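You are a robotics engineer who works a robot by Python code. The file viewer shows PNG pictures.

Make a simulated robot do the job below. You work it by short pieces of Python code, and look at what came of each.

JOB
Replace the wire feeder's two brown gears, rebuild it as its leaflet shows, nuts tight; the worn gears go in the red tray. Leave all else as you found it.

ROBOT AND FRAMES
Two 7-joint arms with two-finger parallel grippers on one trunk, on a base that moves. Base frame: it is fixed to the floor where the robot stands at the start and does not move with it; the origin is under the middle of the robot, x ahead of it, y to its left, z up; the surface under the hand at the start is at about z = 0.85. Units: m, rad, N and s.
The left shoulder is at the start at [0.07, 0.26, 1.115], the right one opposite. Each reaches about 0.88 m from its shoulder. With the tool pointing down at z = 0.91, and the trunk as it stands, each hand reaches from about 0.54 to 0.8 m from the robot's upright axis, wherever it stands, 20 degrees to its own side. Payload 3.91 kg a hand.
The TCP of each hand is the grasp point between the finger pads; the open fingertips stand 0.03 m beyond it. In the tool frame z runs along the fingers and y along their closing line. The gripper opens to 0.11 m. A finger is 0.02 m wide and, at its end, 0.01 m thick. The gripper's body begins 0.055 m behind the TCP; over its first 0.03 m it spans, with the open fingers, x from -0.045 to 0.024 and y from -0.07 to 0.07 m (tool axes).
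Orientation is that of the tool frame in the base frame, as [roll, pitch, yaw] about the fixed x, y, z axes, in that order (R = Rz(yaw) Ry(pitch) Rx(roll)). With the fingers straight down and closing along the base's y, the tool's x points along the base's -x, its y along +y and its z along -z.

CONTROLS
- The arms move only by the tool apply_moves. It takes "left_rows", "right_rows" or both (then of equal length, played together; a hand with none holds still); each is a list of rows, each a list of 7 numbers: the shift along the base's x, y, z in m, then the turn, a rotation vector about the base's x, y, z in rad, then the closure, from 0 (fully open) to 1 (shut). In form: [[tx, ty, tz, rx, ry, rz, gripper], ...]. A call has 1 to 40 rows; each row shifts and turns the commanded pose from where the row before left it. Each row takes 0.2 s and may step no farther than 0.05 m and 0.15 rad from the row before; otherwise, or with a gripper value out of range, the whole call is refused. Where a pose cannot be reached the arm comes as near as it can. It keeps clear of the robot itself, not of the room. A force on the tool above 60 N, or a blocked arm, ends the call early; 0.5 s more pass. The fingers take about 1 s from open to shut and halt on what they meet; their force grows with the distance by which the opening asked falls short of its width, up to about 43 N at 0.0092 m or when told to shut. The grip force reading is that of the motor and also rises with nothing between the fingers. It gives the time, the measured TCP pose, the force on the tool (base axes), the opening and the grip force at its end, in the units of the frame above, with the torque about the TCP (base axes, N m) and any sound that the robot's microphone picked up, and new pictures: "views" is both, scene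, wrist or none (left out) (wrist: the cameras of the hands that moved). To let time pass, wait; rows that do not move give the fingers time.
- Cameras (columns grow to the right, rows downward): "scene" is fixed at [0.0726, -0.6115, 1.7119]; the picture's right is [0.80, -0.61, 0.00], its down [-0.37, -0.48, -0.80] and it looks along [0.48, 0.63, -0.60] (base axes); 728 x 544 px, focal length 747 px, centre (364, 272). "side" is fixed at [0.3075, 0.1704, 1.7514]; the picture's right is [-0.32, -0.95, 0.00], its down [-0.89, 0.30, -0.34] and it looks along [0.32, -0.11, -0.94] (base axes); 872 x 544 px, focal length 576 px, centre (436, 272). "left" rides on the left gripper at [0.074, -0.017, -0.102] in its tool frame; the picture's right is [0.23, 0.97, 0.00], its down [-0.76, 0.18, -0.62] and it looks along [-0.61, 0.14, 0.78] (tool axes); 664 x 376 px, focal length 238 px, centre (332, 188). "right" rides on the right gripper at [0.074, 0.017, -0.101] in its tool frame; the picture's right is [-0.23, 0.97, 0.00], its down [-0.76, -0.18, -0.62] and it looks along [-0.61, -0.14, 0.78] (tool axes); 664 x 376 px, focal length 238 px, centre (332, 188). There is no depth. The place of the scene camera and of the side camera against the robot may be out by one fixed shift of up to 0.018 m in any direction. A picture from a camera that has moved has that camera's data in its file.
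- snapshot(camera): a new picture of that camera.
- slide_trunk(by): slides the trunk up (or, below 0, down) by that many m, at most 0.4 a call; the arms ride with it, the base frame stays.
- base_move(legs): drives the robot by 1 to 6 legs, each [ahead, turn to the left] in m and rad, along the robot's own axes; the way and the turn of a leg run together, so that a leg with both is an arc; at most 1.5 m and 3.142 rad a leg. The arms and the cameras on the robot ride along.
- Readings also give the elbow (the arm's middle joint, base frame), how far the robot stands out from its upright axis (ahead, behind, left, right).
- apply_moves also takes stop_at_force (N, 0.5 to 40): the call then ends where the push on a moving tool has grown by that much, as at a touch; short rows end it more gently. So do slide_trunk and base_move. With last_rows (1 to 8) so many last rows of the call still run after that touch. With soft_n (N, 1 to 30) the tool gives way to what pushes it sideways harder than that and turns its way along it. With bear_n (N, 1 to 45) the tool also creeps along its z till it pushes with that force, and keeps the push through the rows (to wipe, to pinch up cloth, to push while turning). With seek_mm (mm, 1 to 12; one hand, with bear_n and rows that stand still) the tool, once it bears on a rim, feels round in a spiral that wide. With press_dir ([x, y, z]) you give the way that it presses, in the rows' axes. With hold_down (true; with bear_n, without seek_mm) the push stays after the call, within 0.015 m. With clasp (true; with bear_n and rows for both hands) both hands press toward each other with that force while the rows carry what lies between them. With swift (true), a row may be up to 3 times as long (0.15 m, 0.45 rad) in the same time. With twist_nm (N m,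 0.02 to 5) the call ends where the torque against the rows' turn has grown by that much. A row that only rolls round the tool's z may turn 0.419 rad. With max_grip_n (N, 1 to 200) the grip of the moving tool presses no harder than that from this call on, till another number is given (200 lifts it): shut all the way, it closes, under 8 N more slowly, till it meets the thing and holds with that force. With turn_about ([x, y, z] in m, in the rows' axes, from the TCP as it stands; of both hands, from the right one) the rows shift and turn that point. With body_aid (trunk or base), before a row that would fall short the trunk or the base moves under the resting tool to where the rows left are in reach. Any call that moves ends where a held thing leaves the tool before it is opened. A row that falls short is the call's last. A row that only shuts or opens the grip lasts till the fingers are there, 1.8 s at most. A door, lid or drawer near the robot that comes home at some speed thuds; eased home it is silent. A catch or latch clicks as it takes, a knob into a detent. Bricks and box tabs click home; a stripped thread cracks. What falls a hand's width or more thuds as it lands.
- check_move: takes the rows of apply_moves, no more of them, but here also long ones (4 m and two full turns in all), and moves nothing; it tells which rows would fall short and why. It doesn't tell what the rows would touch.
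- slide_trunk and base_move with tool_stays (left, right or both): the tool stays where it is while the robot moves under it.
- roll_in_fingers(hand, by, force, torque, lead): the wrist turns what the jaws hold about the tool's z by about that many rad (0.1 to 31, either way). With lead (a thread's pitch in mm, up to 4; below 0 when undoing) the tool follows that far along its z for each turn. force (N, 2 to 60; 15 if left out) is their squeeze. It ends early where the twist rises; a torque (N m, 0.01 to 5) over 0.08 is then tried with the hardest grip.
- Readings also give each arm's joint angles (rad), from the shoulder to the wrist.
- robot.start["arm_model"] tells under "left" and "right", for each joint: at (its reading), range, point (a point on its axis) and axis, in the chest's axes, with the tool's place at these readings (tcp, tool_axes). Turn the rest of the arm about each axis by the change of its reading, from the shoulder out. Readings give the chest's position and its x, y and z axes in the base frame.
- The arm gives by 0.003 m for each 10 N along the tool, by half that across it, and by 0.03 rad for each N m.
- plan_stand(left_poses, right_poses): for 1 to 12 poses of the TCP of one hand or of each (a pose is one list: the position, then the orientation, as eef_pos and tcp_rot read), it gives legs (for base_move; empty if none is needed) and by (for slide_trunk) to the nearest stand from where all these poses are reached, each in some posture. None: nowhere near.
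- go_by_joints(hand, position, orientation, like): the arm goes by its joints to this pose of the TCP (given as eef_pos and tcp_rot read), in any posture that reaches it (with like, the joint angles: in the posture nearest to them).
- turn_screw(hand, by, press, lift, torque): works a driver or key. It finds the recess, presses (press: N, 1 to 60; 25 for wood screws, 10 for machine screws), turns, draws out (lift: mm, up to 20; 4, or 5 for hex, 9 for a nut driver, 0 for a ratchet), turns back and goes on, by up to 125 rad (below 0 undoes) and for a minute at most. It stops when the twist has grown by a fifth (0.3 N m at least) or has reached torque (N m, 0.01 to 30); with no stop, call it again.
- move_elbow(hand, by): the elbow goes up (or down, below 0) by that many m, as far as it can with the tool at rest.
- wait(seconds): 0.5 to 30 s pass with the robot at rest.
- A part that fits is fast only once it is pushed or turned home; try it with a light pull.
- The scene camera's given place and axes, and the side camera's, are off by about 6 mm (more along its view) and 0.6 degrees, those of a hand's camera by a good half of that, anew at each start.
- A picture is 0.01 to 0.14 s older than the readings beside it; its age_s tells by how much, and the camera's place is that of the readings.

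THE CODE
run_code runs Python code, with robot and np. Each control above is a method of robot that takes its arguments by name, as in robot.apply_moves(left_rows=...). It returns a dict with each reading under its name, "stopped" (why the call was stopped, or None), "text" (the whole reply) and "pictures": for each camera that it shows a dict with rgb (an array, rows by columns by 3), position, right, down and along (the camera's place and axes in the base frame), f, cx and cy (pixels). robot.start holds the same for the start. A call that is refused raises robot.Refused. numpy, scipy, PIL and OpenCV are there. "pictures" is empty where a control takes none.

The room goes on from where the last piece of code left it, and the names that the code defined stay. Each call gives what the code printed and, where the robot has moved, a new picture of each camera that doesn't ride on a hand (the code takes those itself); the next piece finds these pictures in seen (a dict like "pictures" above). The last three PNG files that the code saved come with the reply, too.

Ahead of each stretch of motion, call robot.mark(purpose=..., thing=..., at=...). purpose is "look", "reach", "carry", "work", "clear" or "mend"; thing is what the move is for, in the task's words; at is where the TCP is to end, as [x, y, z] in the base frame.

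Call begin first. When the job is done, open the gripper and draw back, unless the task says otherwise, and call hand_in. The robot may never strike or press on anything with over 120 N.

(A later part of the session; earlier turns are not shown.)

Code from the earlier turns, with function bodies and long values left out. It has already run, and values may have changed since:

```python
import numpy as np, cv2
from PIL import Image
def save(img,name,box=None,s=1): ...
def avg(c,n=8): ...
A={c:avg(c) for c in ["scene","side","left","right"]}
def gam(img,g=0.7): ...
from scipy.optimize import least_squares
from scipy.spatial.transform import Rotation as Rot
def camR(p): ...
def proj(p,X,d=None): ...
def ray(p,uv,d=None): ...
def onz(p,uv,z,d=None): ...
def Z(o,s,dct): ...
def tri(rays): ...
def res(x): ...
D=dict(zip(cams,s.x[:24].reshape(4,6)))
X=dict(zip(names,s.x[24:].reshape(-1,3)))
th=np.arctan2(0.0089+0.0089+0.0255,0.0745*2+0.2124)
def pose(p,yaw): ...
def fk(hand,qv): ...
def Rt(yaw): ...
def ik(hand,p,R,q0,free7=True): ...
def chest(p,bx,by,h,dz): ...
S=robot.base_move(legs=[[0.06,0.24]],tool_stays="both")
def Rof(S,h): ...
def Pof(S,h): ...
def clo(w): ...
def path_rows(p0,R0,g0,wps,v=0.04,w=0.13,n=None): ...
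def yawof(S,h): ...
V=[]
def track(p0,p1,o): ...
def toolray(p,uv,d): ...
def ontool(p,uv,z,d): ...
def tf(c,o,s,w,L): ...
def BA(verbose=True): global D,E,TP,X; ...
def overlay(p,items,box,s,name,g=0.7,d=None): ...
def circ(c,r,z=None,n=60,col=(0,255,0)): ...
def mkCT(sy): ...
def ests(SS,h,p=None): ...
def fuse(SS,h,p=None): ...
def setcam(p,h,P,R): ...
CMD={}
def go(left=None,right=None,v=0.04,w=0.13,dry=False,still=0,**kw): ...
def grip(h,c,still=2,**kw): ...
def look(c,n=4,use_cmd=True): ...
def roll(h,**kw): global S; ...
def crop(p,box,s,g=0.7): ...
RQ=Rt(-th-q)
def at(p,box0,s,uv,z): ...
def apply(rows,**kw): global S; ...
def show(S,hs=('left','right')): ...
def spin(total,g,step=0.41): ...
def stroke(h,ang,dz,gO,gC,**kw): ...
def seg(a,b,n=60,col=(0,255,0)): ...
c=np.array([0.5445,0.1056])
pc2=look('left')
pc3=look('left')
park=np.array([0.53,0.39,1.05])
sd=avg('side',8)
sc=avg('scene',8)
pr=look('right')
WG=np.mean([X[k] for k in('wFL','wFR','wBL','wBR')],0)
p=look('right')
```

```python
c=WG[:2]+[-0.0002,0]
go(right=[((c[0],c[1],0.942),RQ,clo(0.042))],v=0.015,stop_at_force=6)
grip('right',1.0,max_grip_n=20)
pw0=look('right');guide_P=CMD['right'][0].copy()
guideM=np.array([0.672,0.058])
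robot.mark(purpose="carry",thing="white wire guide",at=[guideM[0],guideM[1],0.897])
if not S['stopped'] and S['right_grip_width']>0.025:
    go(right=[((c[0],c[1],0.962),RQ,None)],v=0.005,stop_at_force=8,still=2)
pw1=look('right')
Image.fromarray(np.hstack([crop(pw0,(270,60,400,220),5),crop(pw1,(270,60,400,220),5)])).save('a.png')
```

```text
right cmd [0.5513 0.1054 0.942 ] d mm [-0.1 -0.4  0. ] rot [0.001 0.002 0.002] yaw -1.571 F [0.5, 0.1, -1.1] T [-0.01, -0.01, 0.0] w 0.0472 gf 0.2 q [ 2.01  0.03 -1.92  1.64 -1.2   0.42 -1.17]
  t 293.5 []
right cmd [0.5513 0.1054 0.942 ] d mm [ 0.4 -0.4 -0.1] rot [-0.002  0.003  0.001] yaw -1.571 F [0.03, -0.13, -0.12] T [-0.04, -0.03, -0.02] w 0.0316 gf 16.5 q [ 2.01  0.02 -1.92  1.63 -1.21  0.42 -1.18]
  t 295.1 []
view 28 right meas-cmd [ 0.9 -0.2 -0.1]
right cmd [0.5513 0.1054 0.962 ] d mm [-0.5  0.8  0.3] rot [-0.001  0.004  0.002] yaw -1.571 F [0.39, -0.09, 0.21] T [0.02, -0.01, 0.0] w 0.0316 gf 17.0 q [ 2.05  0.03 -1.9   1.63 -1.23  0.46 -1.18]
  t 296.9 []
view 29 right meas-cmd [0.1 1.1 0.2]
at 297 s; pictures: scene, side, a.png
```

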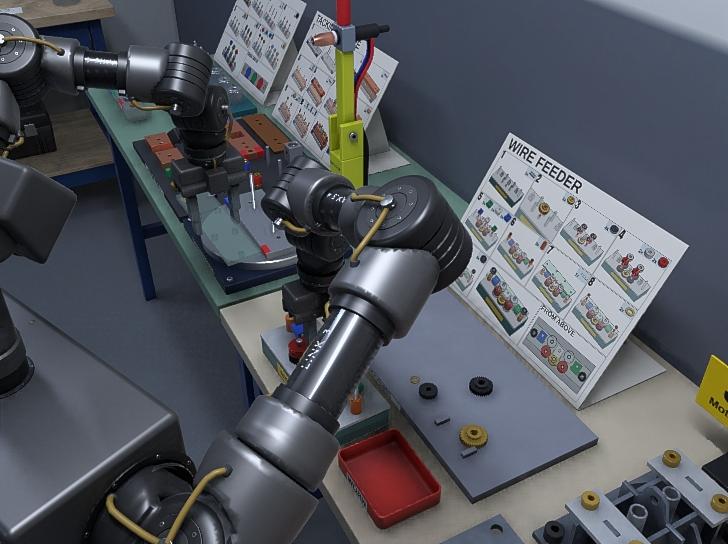

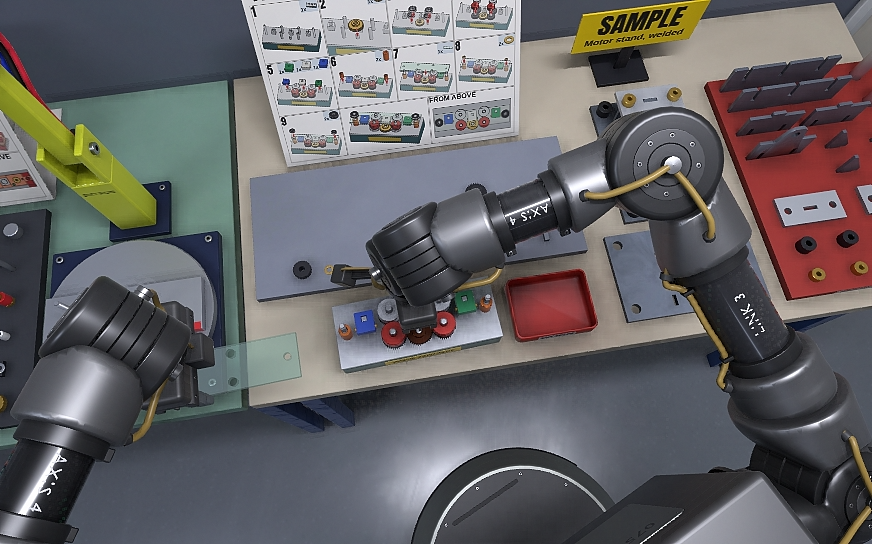

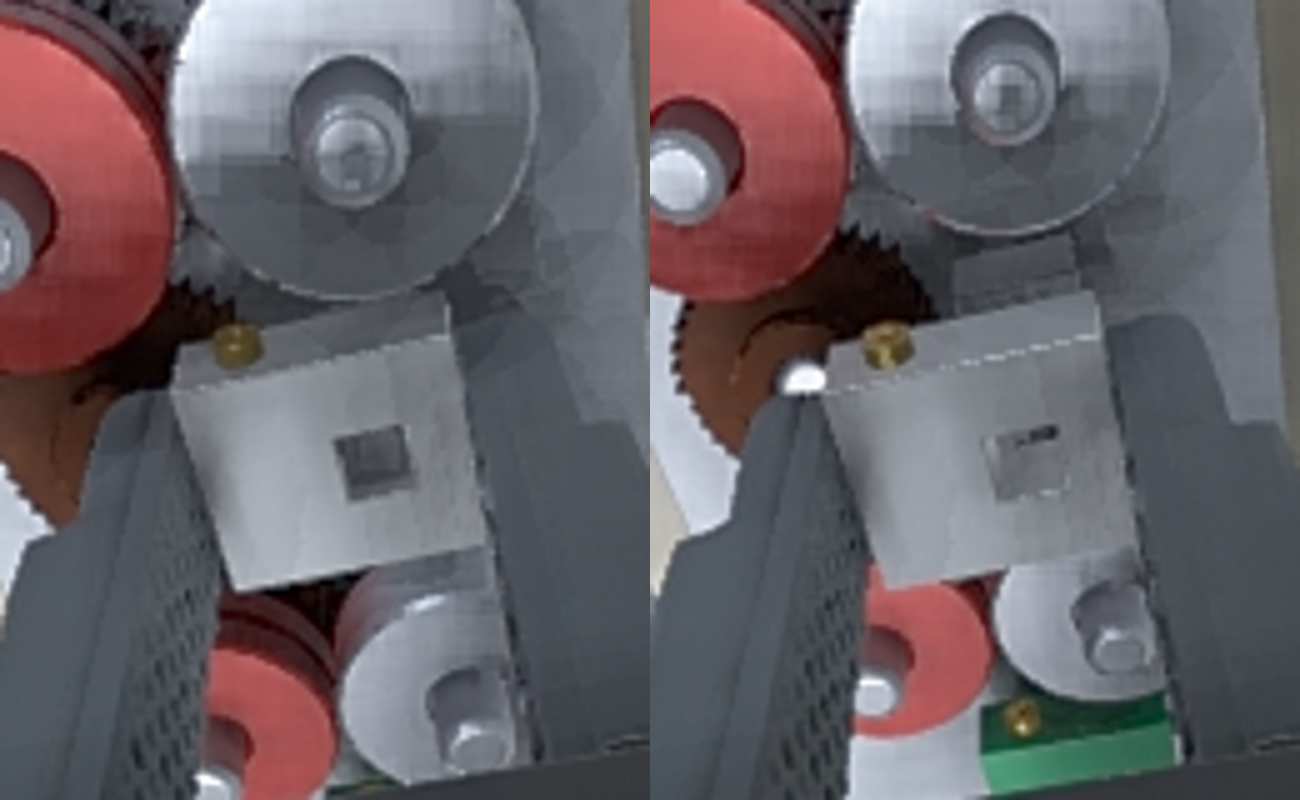

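```python
def setdown(h,xy,z_exp,via,R,v=0.03):
    go(**{h:via+[((*xy,z_exp+0.035),R,None),((*xy,z_exp+0.006),R,None)]},v=v)
    go(**{h:[((*xy,z_exp-0.008),R,None)]},v=0.003,stop_at_force=3)
    return CMD[h][0].copy()
guideM_P=setdown('right',guideM,0.898,[((0.556,0.104,0.978),RQ,None),((0.635,0.073,0.972),RQ,None)],RQ)
pw2=look('right');save(gam(pw2['rgb']),'a.png',s=2)
sd=avg('side',8);sd['cam']='side'
save(gam(sd['rgb']),'b.png',(365,275,475,355),11)
```

```text
right cmd [0.672 0.058 0.904] d mm [ 0.4 -1.3  0.8] rot [-0.001  0.002  0.002] yaw -1.571 F [0.6, -0.6, 0.2] T [0.02, 0.04, -0.01] w 0.0316 gf 16.5 q [ 1.92  0.06 -2.13  1.26 -1.16  0.5  -1.58]
  t 299.1 []
right cmd [0.672  0.058  0.8983] d mm [ 1.6 -0.4 -0.1] rot [-0.001  0.004  0.002] yaw -1.571 F [0.1, -0.4, 0.2] T [0.04, -0.02, 0.0] w 0.0316 gf 16.9 q [ 1.91  0.05 -2.14  1.25 -1.15  0.49 -1.58]
  t 300.4 ["stopped in row 4 (right hand): the force on the tool changed by as much as was asked; the commanded pose now lies on the row's line, as far along as t"]
view 30 right meas-cmd [ 1.8 -0.4  0.2]
at 300 s; pictures: scene, side, a.png, b.png
```

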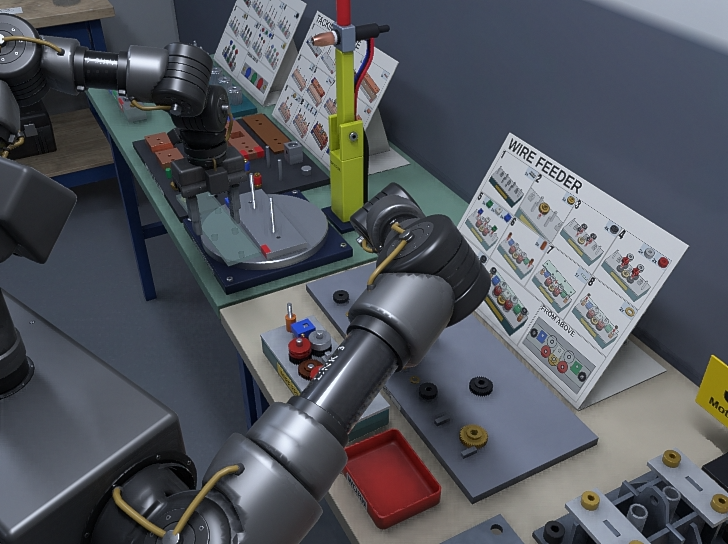

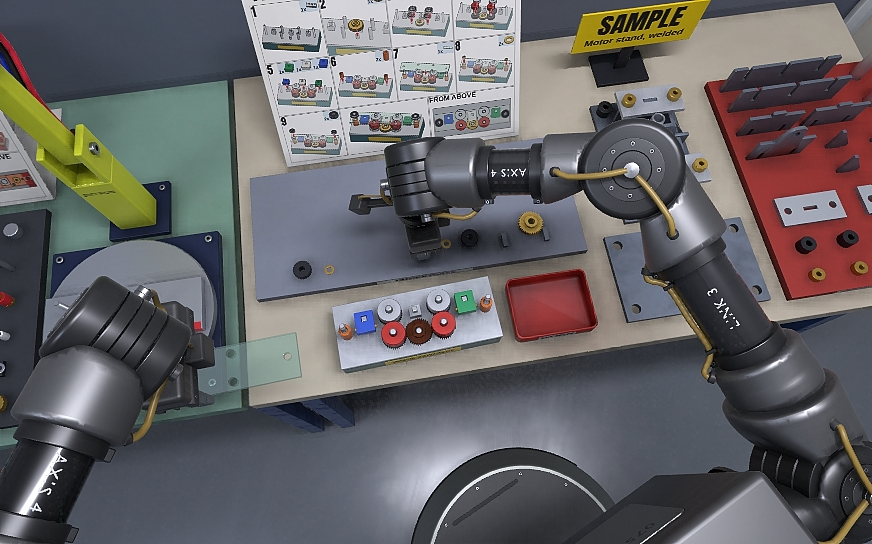

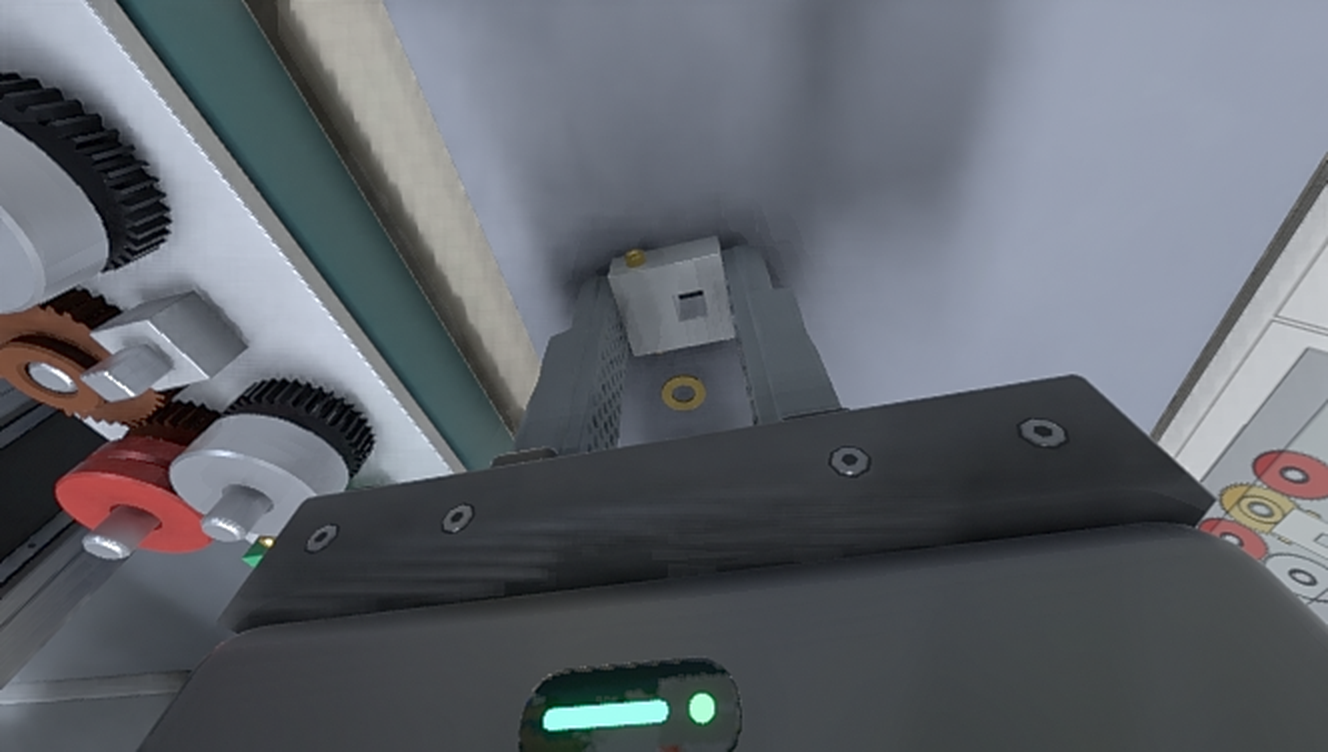

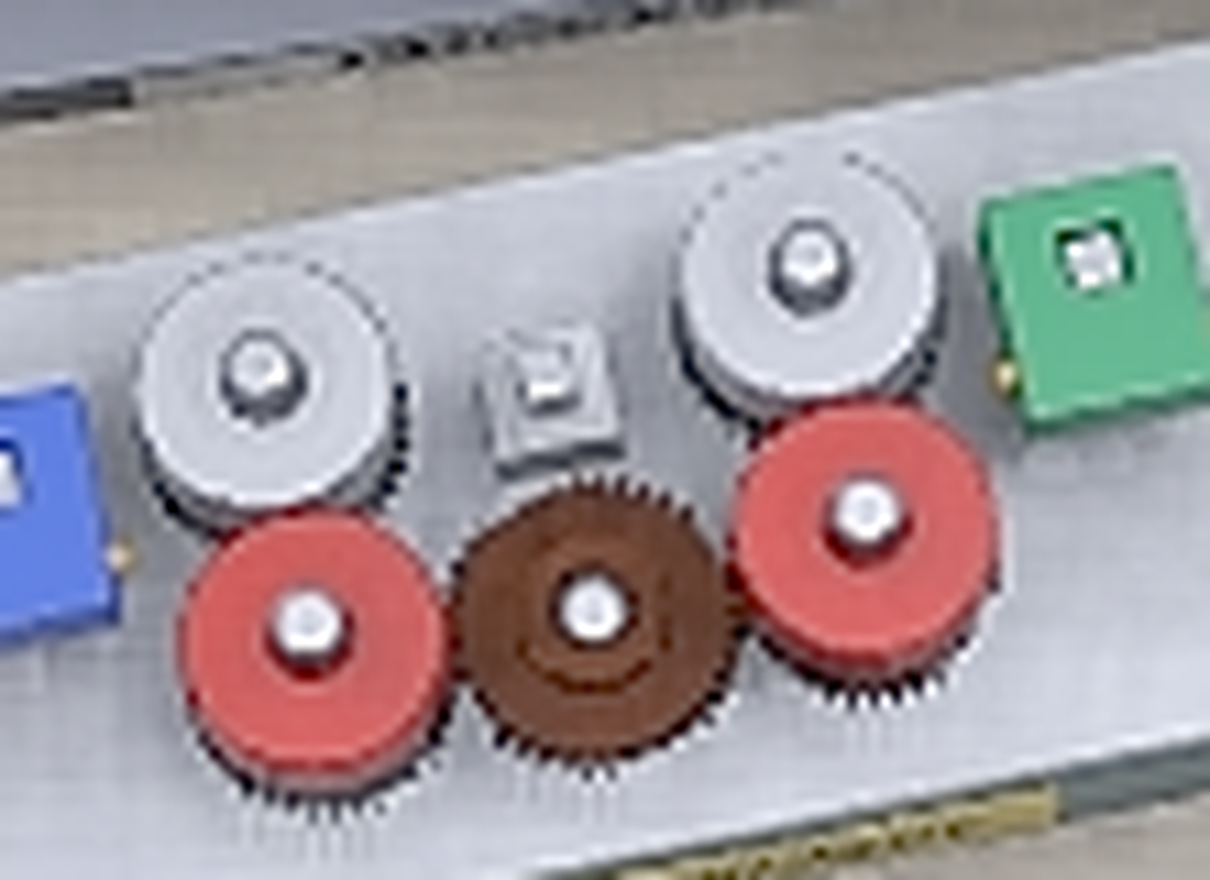

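```python
C0=X['C']
overlay(V[27],[circ(C0,0.021,0.9035,n=120),circ(C0,0.0105,0.9085),circ(X['FL'],0.0172,0.9235,n=120),circ(X['FL'],0.0185,0.8955,n=120,col=(255,255,0))],(240,35,340,165),10,'a.png',g=0.5)
Yc=X['Y'];Kc=X['K']
overlay(V[0],[circ(Yc,0.021,0.875,n=120),circ(Yc,0.0105,0.880),circ(Yc,0.021,0.866,n=120,col=(255,0,0))],(445,135,505,185),20,'b.png',g=0.7)
overlay(V[8],[circ(Kc,0.0185,0.875,n=120),circ(Kc,0.0105,0.880),circ(Kc,0.0185,0.866,n=120,col=(255,0,0))],(430,125,510,195),15,'c.png',g=0.5)
```

```text
at 300 s; pictures: a.png, b.png, c.png
```

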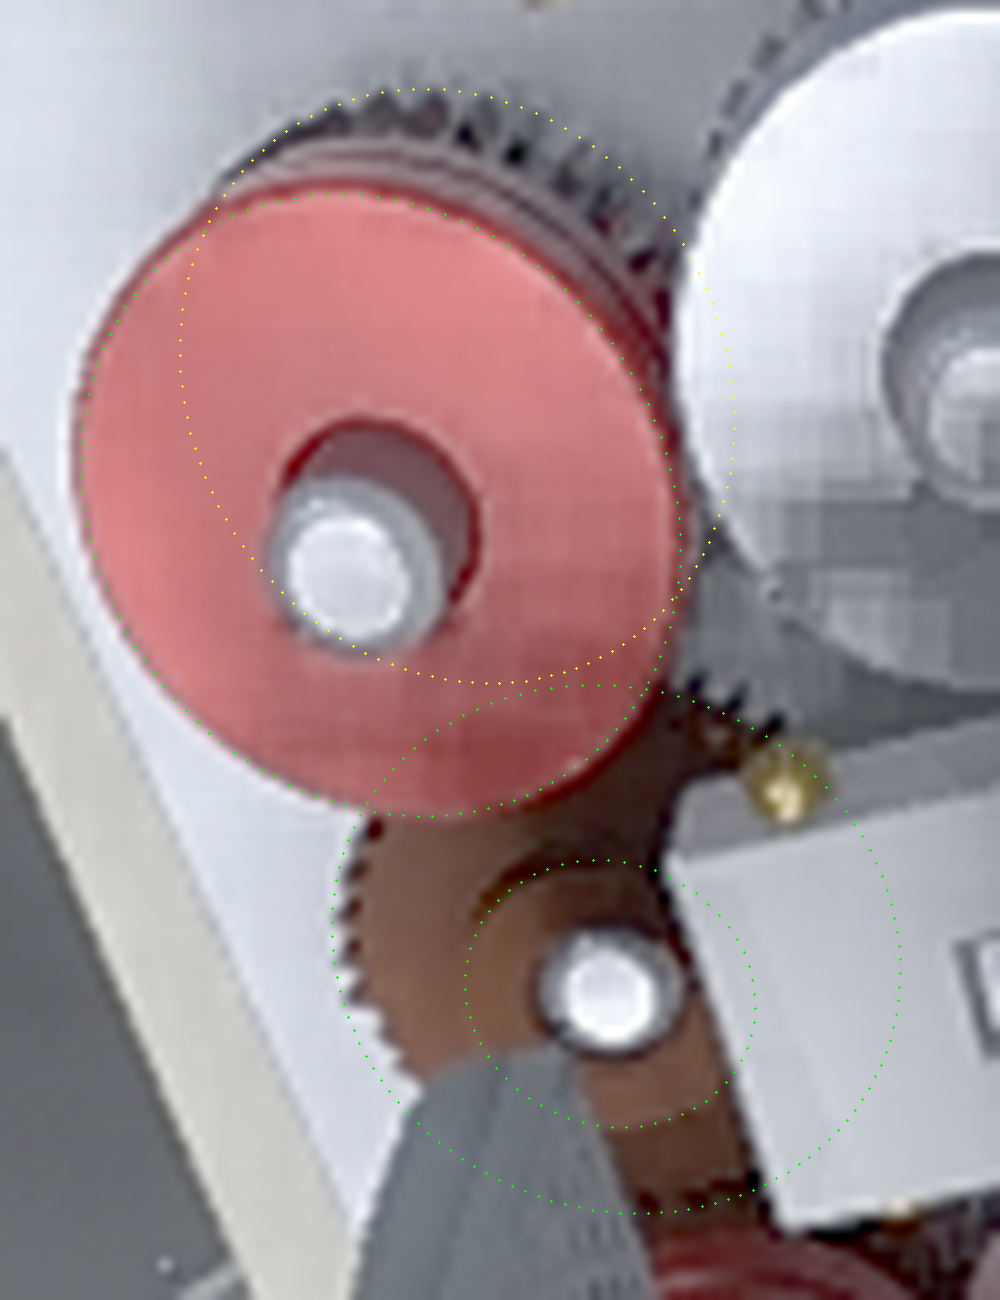

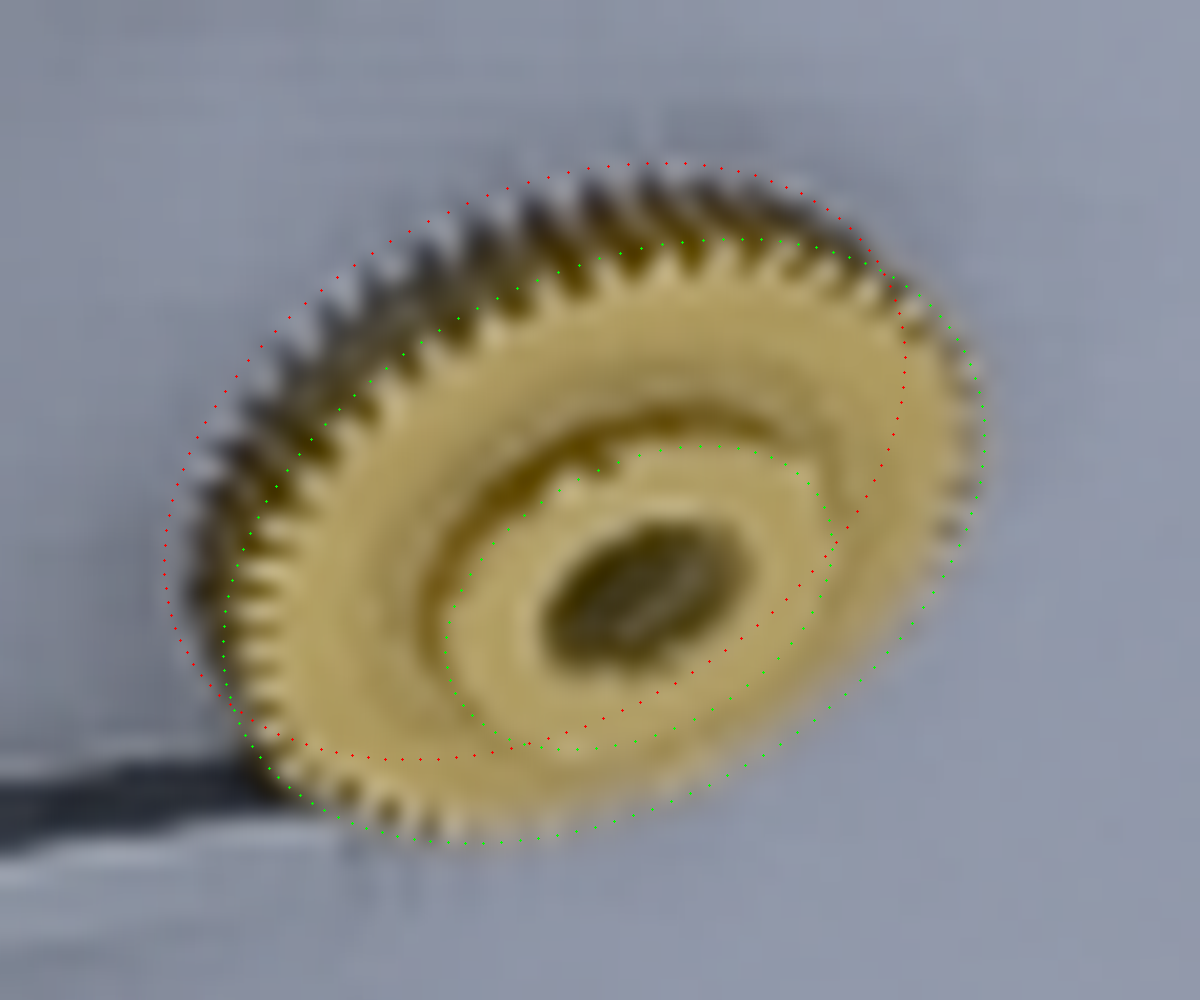

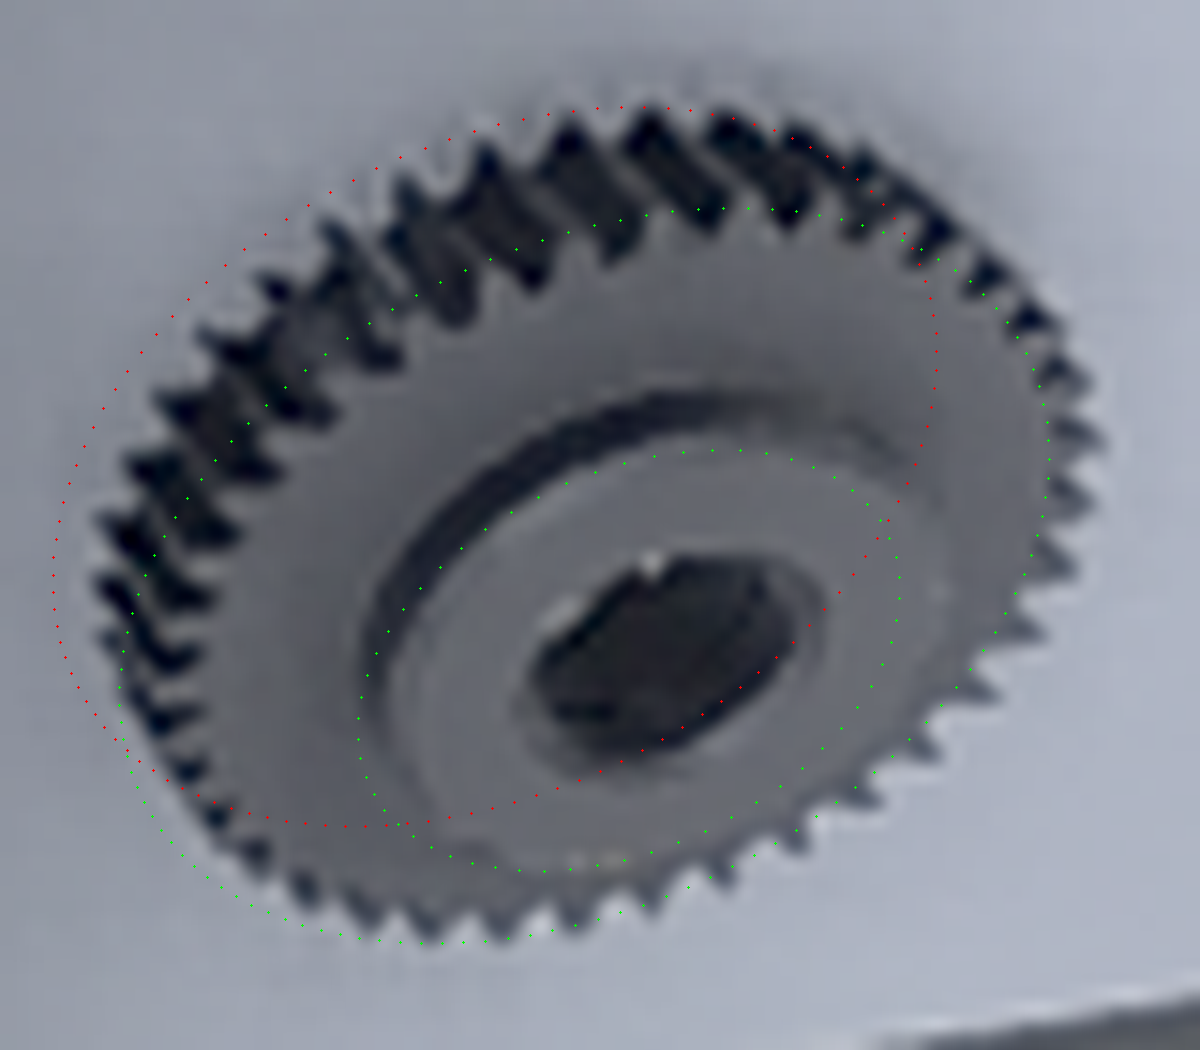

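```python
FR=X['FR'][:2].copy();FL=X['FL'][:2].copy()
RA=Rt(-th-0.35);RB=Rt(-th-2.79)
for xy in ((0.678,0.105),(0.686,0.152),(0.74,0.06)):
    go(right=[((0.67,0.06,0.97),RQ,None),((*xy,0.97),RQ,None),((*xy,0.897),RQ,None)],dry=True)
robot.mark(purpose="clear",thing="white wire guide",at=[guideM_P[0],guideM_P[1],0.93])
grip('right',clo(0.045),still=0)
robot.mark(purpose="reach",thing="right red roller",at=[FR[0],FR[1],0.942])
go(right=[((*guideM_P[:2],0.93),RQ,None),((0.645,0.06,0.975),Rt(-th-1.35),None),((0.56,0.068,0.988),Rt(-th-0.6),None),((*FR,0.982),RA,None),((*FR,0.968),RA,None)],v=0.03,still=1)
p=look('right')
overlay(p,[circ(X[k],0.003) for k in('FL','BL','FR','BR','C')]+[circ(X['FR'],0.0175,0.9235)],(250,40,490,220),5,'a.png',g=0.7)
```

```text
CHECK 6 every row is in reach
CHECK 8 every row is in reach
CHECK 7 every row is in reach
right cmd [0.672  0.058  0.8983] d mm [ 1.8 -0.4 -0.1] rot [-0.001  0.004  0.001] yaw -1.571 F [0.09, -0.17, 0.51] T [0.05, 0.01, 0.02] w 0.0448 gf 0.0 q [ 1.91  0.05 -2.14  1.25 -1.15  0.49 -1.58]
  t 301.2 []
right cmd [0.5213 0.0706 0.968 ] d mm [ 0.1 -0.5  1.8] rot [ 0.001  0.003 -0.001] yaw -0.350 F [0.0, 0.4, 0.4] T [0.02, 0.01, -0.03] w 0.0448 gf 0.0 q [ 2.17  0.09 -2.    1.86 -1.04  0.47 -2.24]
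  t 304.4 []
view 31 right meas-cmd [0.  0.1 1.6]
at 304 s; pictures: scene, side, a.png
```

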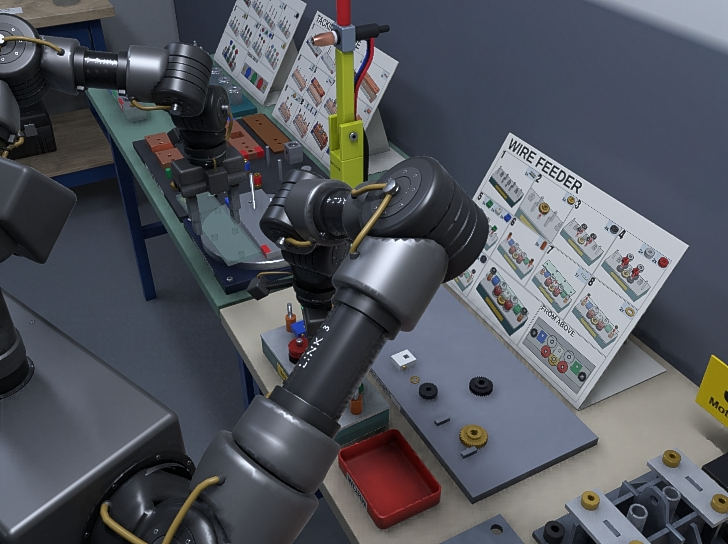

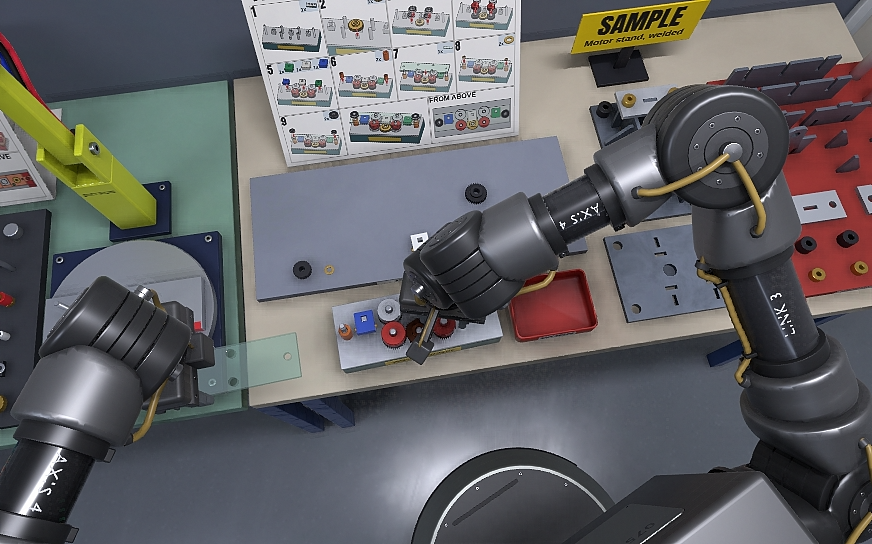

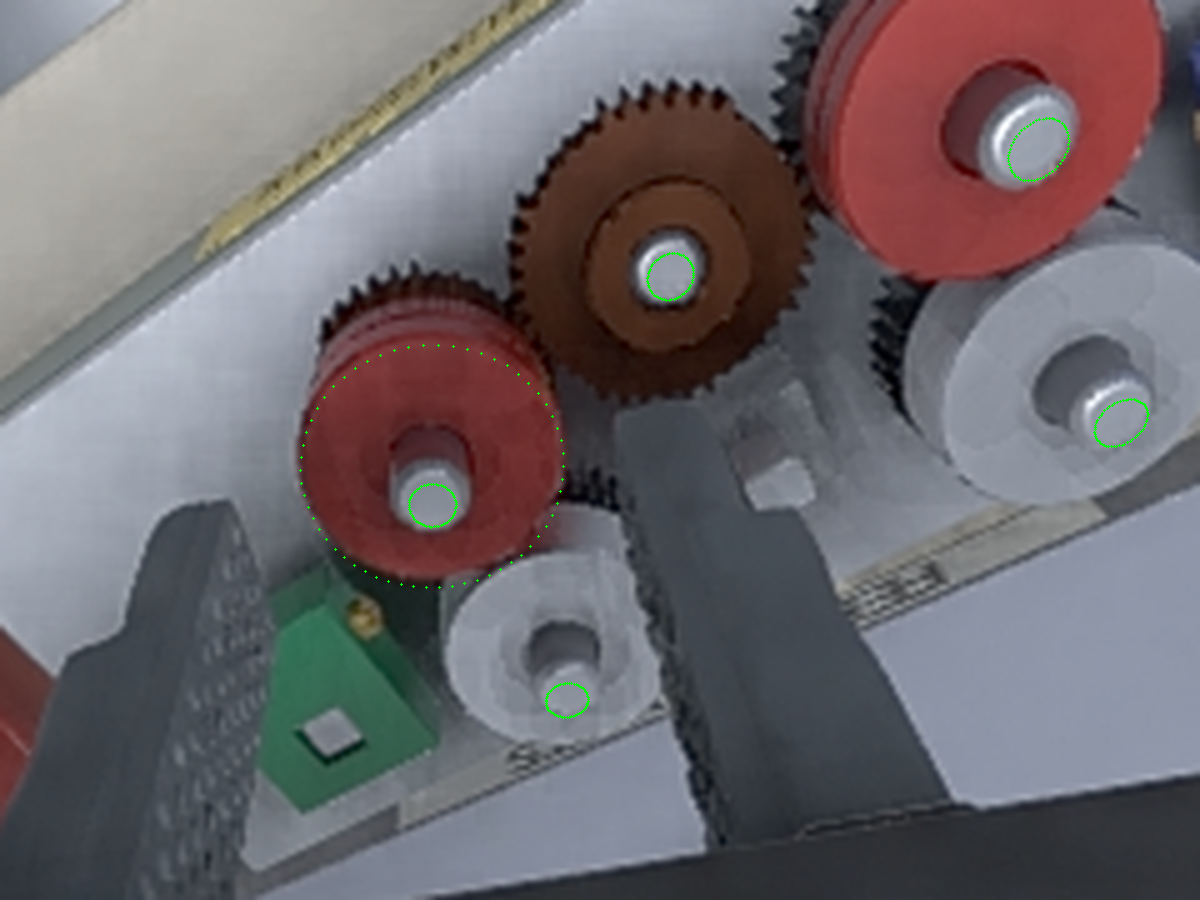

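```python
c=FR+[-0.0002,0]
go(right=[((*c,0.9415),RA,None)],v=0.015,stop_at_force=6)
grip('right',1.0,max_grip_n=20)
pr0=look('right');rollR_P=CMD['right'][0].copy()
rollRM=np.array([0.678,0.105])
robot.mark(purpose="carry",thing="right red roller",at=[rollRM[0],rollRM[1],0.898])
if not S['stopped'] and S['right_grip_width']>0.03:
    go(right=[((*c,0.972),RA,None)],v=0.005,stop_at_force=8,still=2)
pr1=look('right')
Image.fromarray(np.hstack([crop(pr0,(280,60,420,220),5),crop(pr1,(280,60,420,220),5)])).save('a.png')
if not S['stopped']:
    rollRM_P=setdown('right',rollRM,0.898,[((c[0]+0.004,c[1],0.982),RA,None),((0.635,0.095,0.978),Rt(-th-1.25),None)],RQ)
    pr2=look('right');save(gam(pr2['rgb']),'b.png',s=2)
```

```text
right cmd [0.5211 0.0706 0.9415] d mm [ 0.2 -0.2  1.8] rot [ 0.001  0.002 -0.004] yaw -0.350 F [0.0, -0.7, -0.4] T [-0.02, 0.0, 0.01] w 0.0448 gf 0.1 q [ 2.13  0.08 -2.04  1.87 -1.01  0.42 -2.22]
  t 305.9 []
right cmd [0.5211 0.0706 0.9415] d mm [ 0.4 -0.5  1.7] rot [-0.001  0.003 -0.004] yaw -0.350 F [-0.25, -0.23, 0.35] T [-0.04, -0.01, 0.03] w 0.0348 gf 16.7 q [ 2.13  0.08 -2.04  1.87 -1.01  0.42 -2.22]
  t 307.3 []
view 32 right meas-cmd [ 0.6 -0.   1.5]
right cmd [0.5211 0.0706 0.972 ] d mm [ 0.9 -0.   1.1] rot [-0.     0.005 -0.002] yaw -0.350 F [-0.22, -0.13, -0.92] T [0.03, 0.02, 0.01] w 0.0348 gf 17.0 q [ 2.19  0.09 -2.01  1.86 -1.03  0.49 -2.24]
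  t 309.5 []
view 33 right meas-cmd [0.8 0.3 1.3]
right cmd [0.678 0.105 0.904] d mm [-1.1  2.  -0.1] rot [ 0.001 -0.004 -0.002] yaw -1.571 F [0.1, -0.9, -1.0] T [0.0, -0.01, 0.02] w 0.0348 gf 16.4 q [ 1.89 -0.09 -2.15  1.05 -1.18  0.57 -1.62]
  t 312.4 []
right cmd [0.678  0.105  0.8991] d mm [0.3 0.7 0. ] rot [ 0.002 -0.004 -0.   ] yaw -1.571 F [-0.4, -0.3, -0.4] T [0.02, 0.04, -0.01] w 0.0348 gf 16.9 q [ 1.88 -0.09 -2.15  1.04 -1.18  0.57 -1.62]
  t 313.8 ["stopped in row 4 (right hand): the force on the tool changed by as much as was asked; the commanded pose now lies on the row's line, as far along as t"]
view 34 right meas-cmd [0.8 1.1 0. ]
at 314 s; pictures: scene, side, a.png, b.png
```

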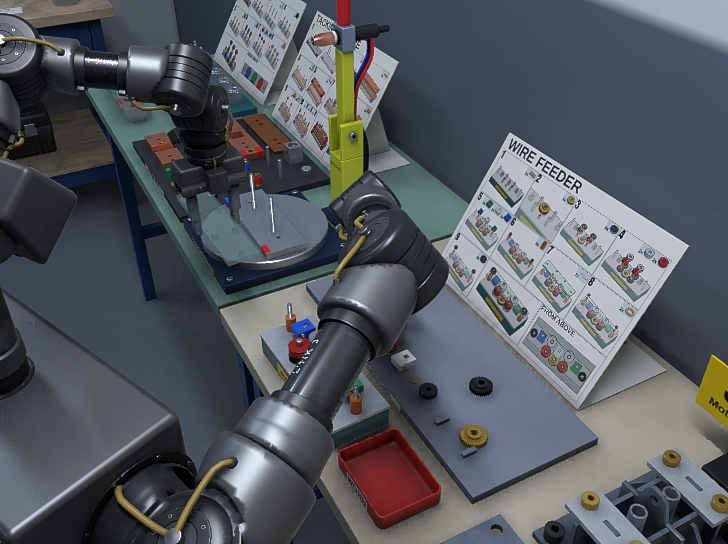

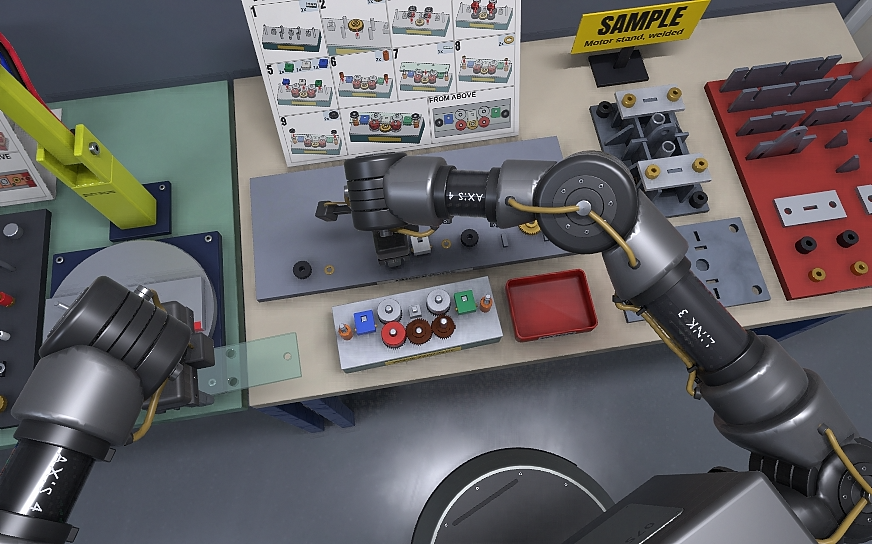

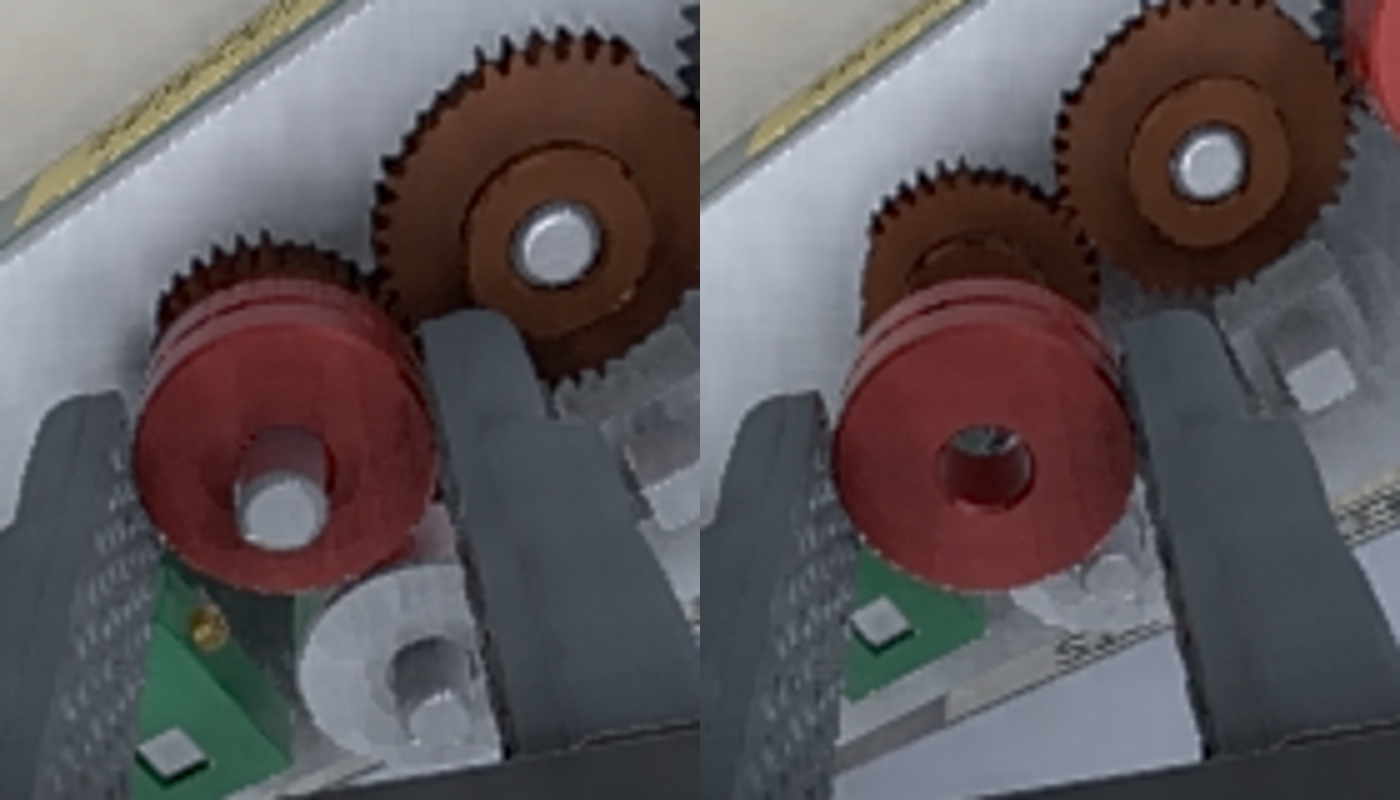

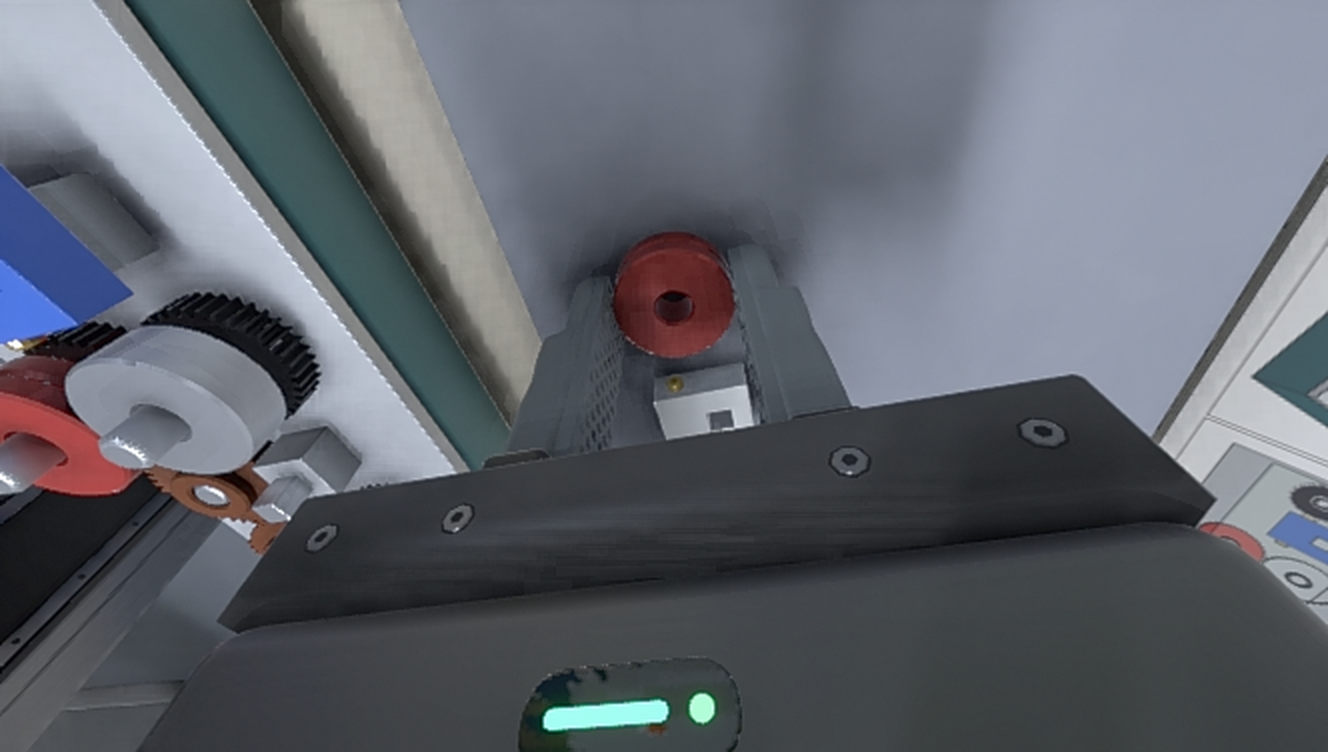

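```python
robot.mark(purpose="clear",thing="right red roller",at=[rollRM_P[0],rollRM_P[1],0.93])
grip('right',clo(0.045),still=0)
robot.mark(purpose="reach",thing="left red roller",at=[FL[0],FL[1],0.942])
go(right=[((*rollRM_P[:2],0.93),RQ,None),((0.65,0.112,0.975),Rt(-th-1.8),None),((0.565,0.135,0.988),Rt(-th-2.55),None),((*FL,0.982),RB,None),((*FL,0.968),RB,None)],v=0.03,still=1)
p=look('right')
overlay(p,[circ(X[k],0.003) for k in('FL','BL','FR','BR','C')]+[circ(X['FL'],0.0175,0.9235),circ(X['FR'],0.019,0.9045,n=120),circ(X['BR'],0.0175,0.9045,n=120,col=(255,0,0))],(250,20,520,220),5,'a.png',g=0.7)
```

```text
right cmd [0.678  0.105  0.8991] d mm [ 0.2  0.9 -0.1] rot [ 0.001 -0.003 -0.   ] yaw -1.571 F [-0.14, 0.22, -0.22] T [0.03, 0.01, 0.01] w 0.045 gf 0.1 q [ 1.88 -0.09 -2.16  1.04 -1.18  0.57 -1.62]
  t 314.5 []
right cmd [0.5299 0.1458 0.968 ] d mm [-1.   2.5  1.3] rot [-0.002 -0.005 -0.003] yaw -2.790 F [0.5, -0.2, 0.4] T [-0.04, -0.03, 0.01] w 0.045 gf 0.1 q [ 2.09 -0.09 -1.93  1.56 -1.17  0.52  0.1 ]
  t 317.8 []
view 35 right meas-cmd [-0.2  2.6  1.9]
at 318 s; pictures: scene, side, a.png
```

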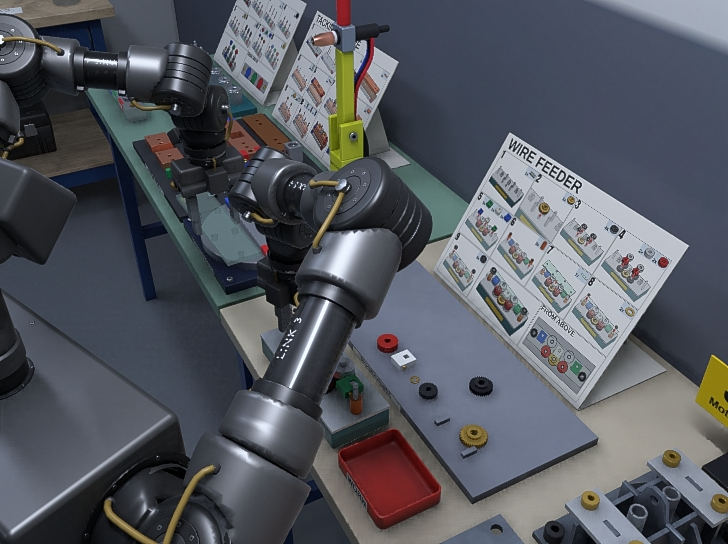

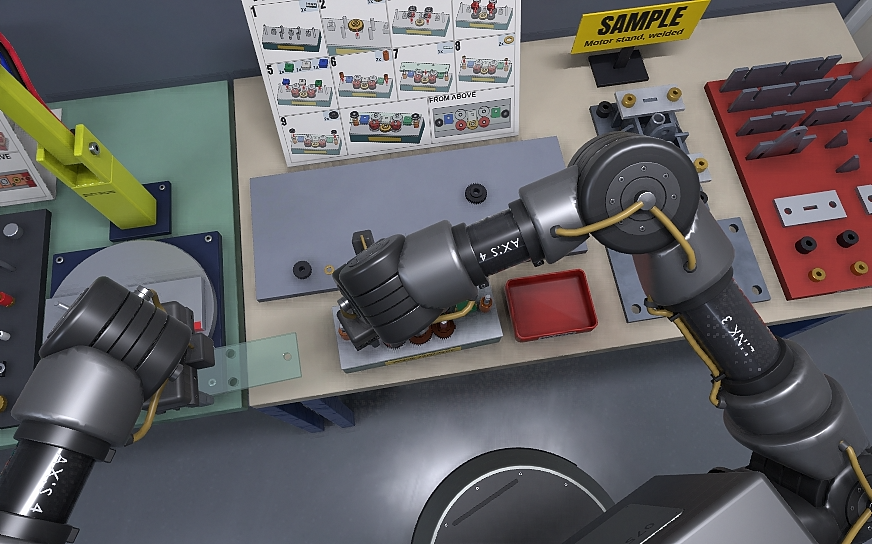

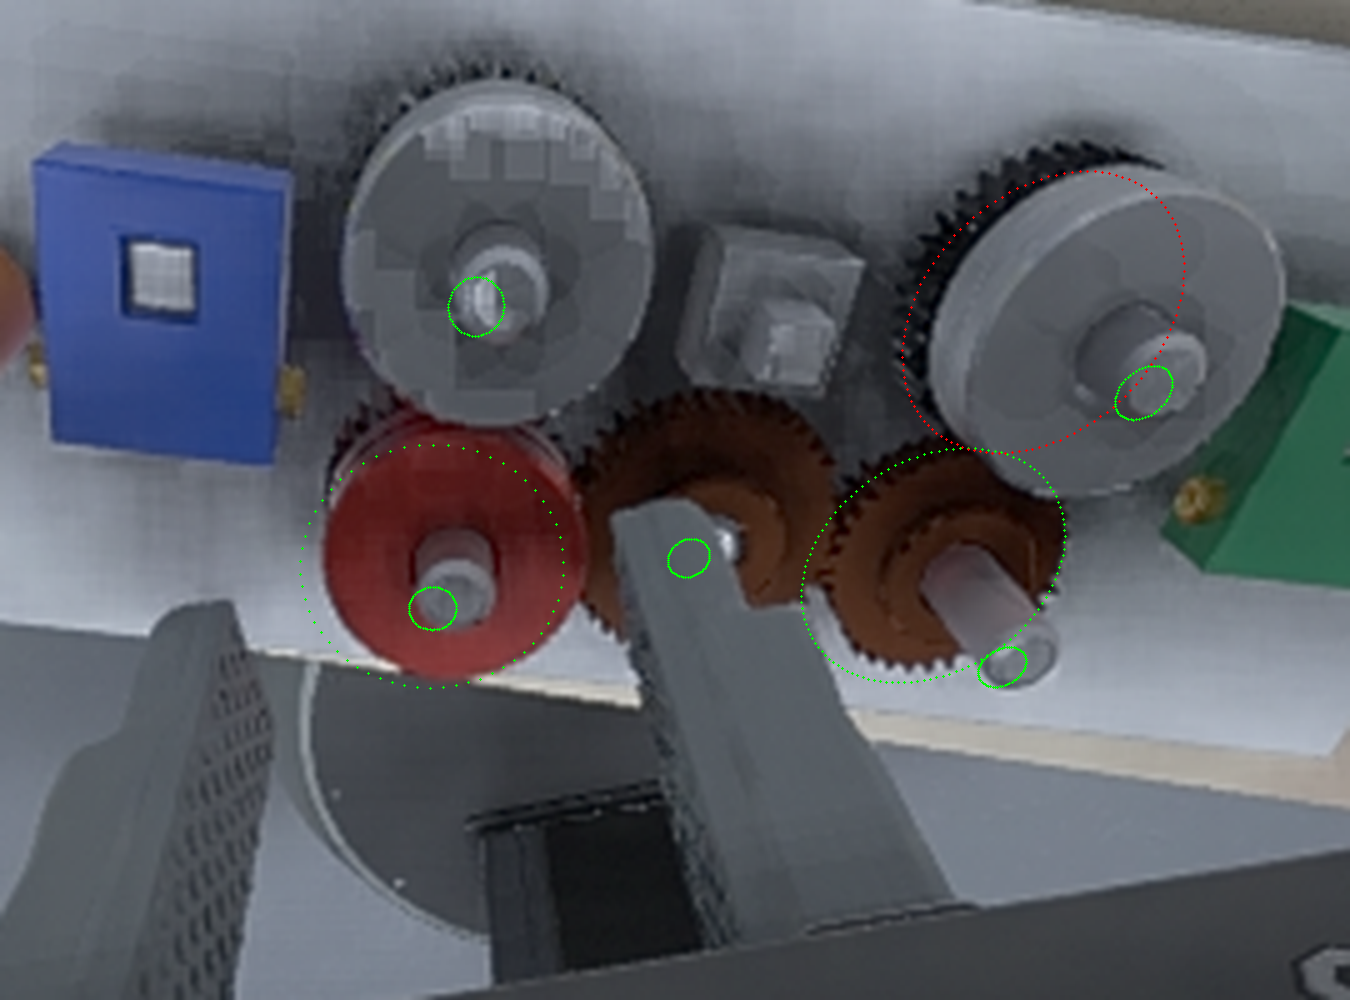

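```python
def locate(p,box0,s,pts_,rot=True):
    """true TCP minus commanded TCP from known points seen in the picture"""
    h=p['cam'];ks=list(pts_);Xs=np.array([X[k] for k in ks]);uv=np.array([[box0[0]+pts_[k][0]/s,box0[1]+pts_[k][1]/s] for k in ks])
    def f(x):
        q_=dict(p);R=Rot.from_rotvec(x[3:]).as_matrix()@p['Rm'];setcam(q_,h,p['P']+x[:3],R)
        return np.r_[((proj(q_,Xs,D[h])-uv)/0.4).ravel(),(p['P']+x[:3]-p['Pm'])/0.0008,x[3:]/0.0015]
    r=least_squares(f,np.zeros(6),x_scale=0.001)
    print('offset mm',np.round(r.x[:3]*1000,2),'meas said',np.round((p['Pm']-p['P'])*1000,2),'rot',np.round(r.x[3:],4),'res px',np.round(r.fun[:2*len(ks)]*0.4,1))
    return r.x[:3]
off=locate(p,(250,20),5,dict(FL=(455,595),BL=(500,290),FR=(1022,655),BR=(1168,372)))
c=FL-off[:2]
go(right=[((*c,0.962),RB,None),((*c,0.9415),RB,None)],v=0.015,stop_at_force=6)
p=look('right');save(gam(p['rgb']),'a.png',(270,60,420,220),7)
```

```text
offset mm [-1.52  2.8   1.18] meas said [-0.23  2.61  1.88] rot [ 0.0002  0.0001 -0.0002] res px [-0.1 -0.   0.1  0.1  0.3 -0.6 -0.2  0.5]
right cmd [0.5315 0.143  0.9415] d mm [ 0.1  1.5 -1. ] rot [-0.001 -0.004 -0.002] yaw -2.790 F [-0.1, 0.9, 0.3] T [0.0, -0.02, 0.0] w 0.045 gf 0.0 q [ 2.04 -0.09 -1.95  1.58 -1.15  0.46  0.11]
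  t 319.4 []
view 36 right meas-cmd [ 0.5  1.5 -0.3]
at 319 s; pictures: scene, side, a.png
```

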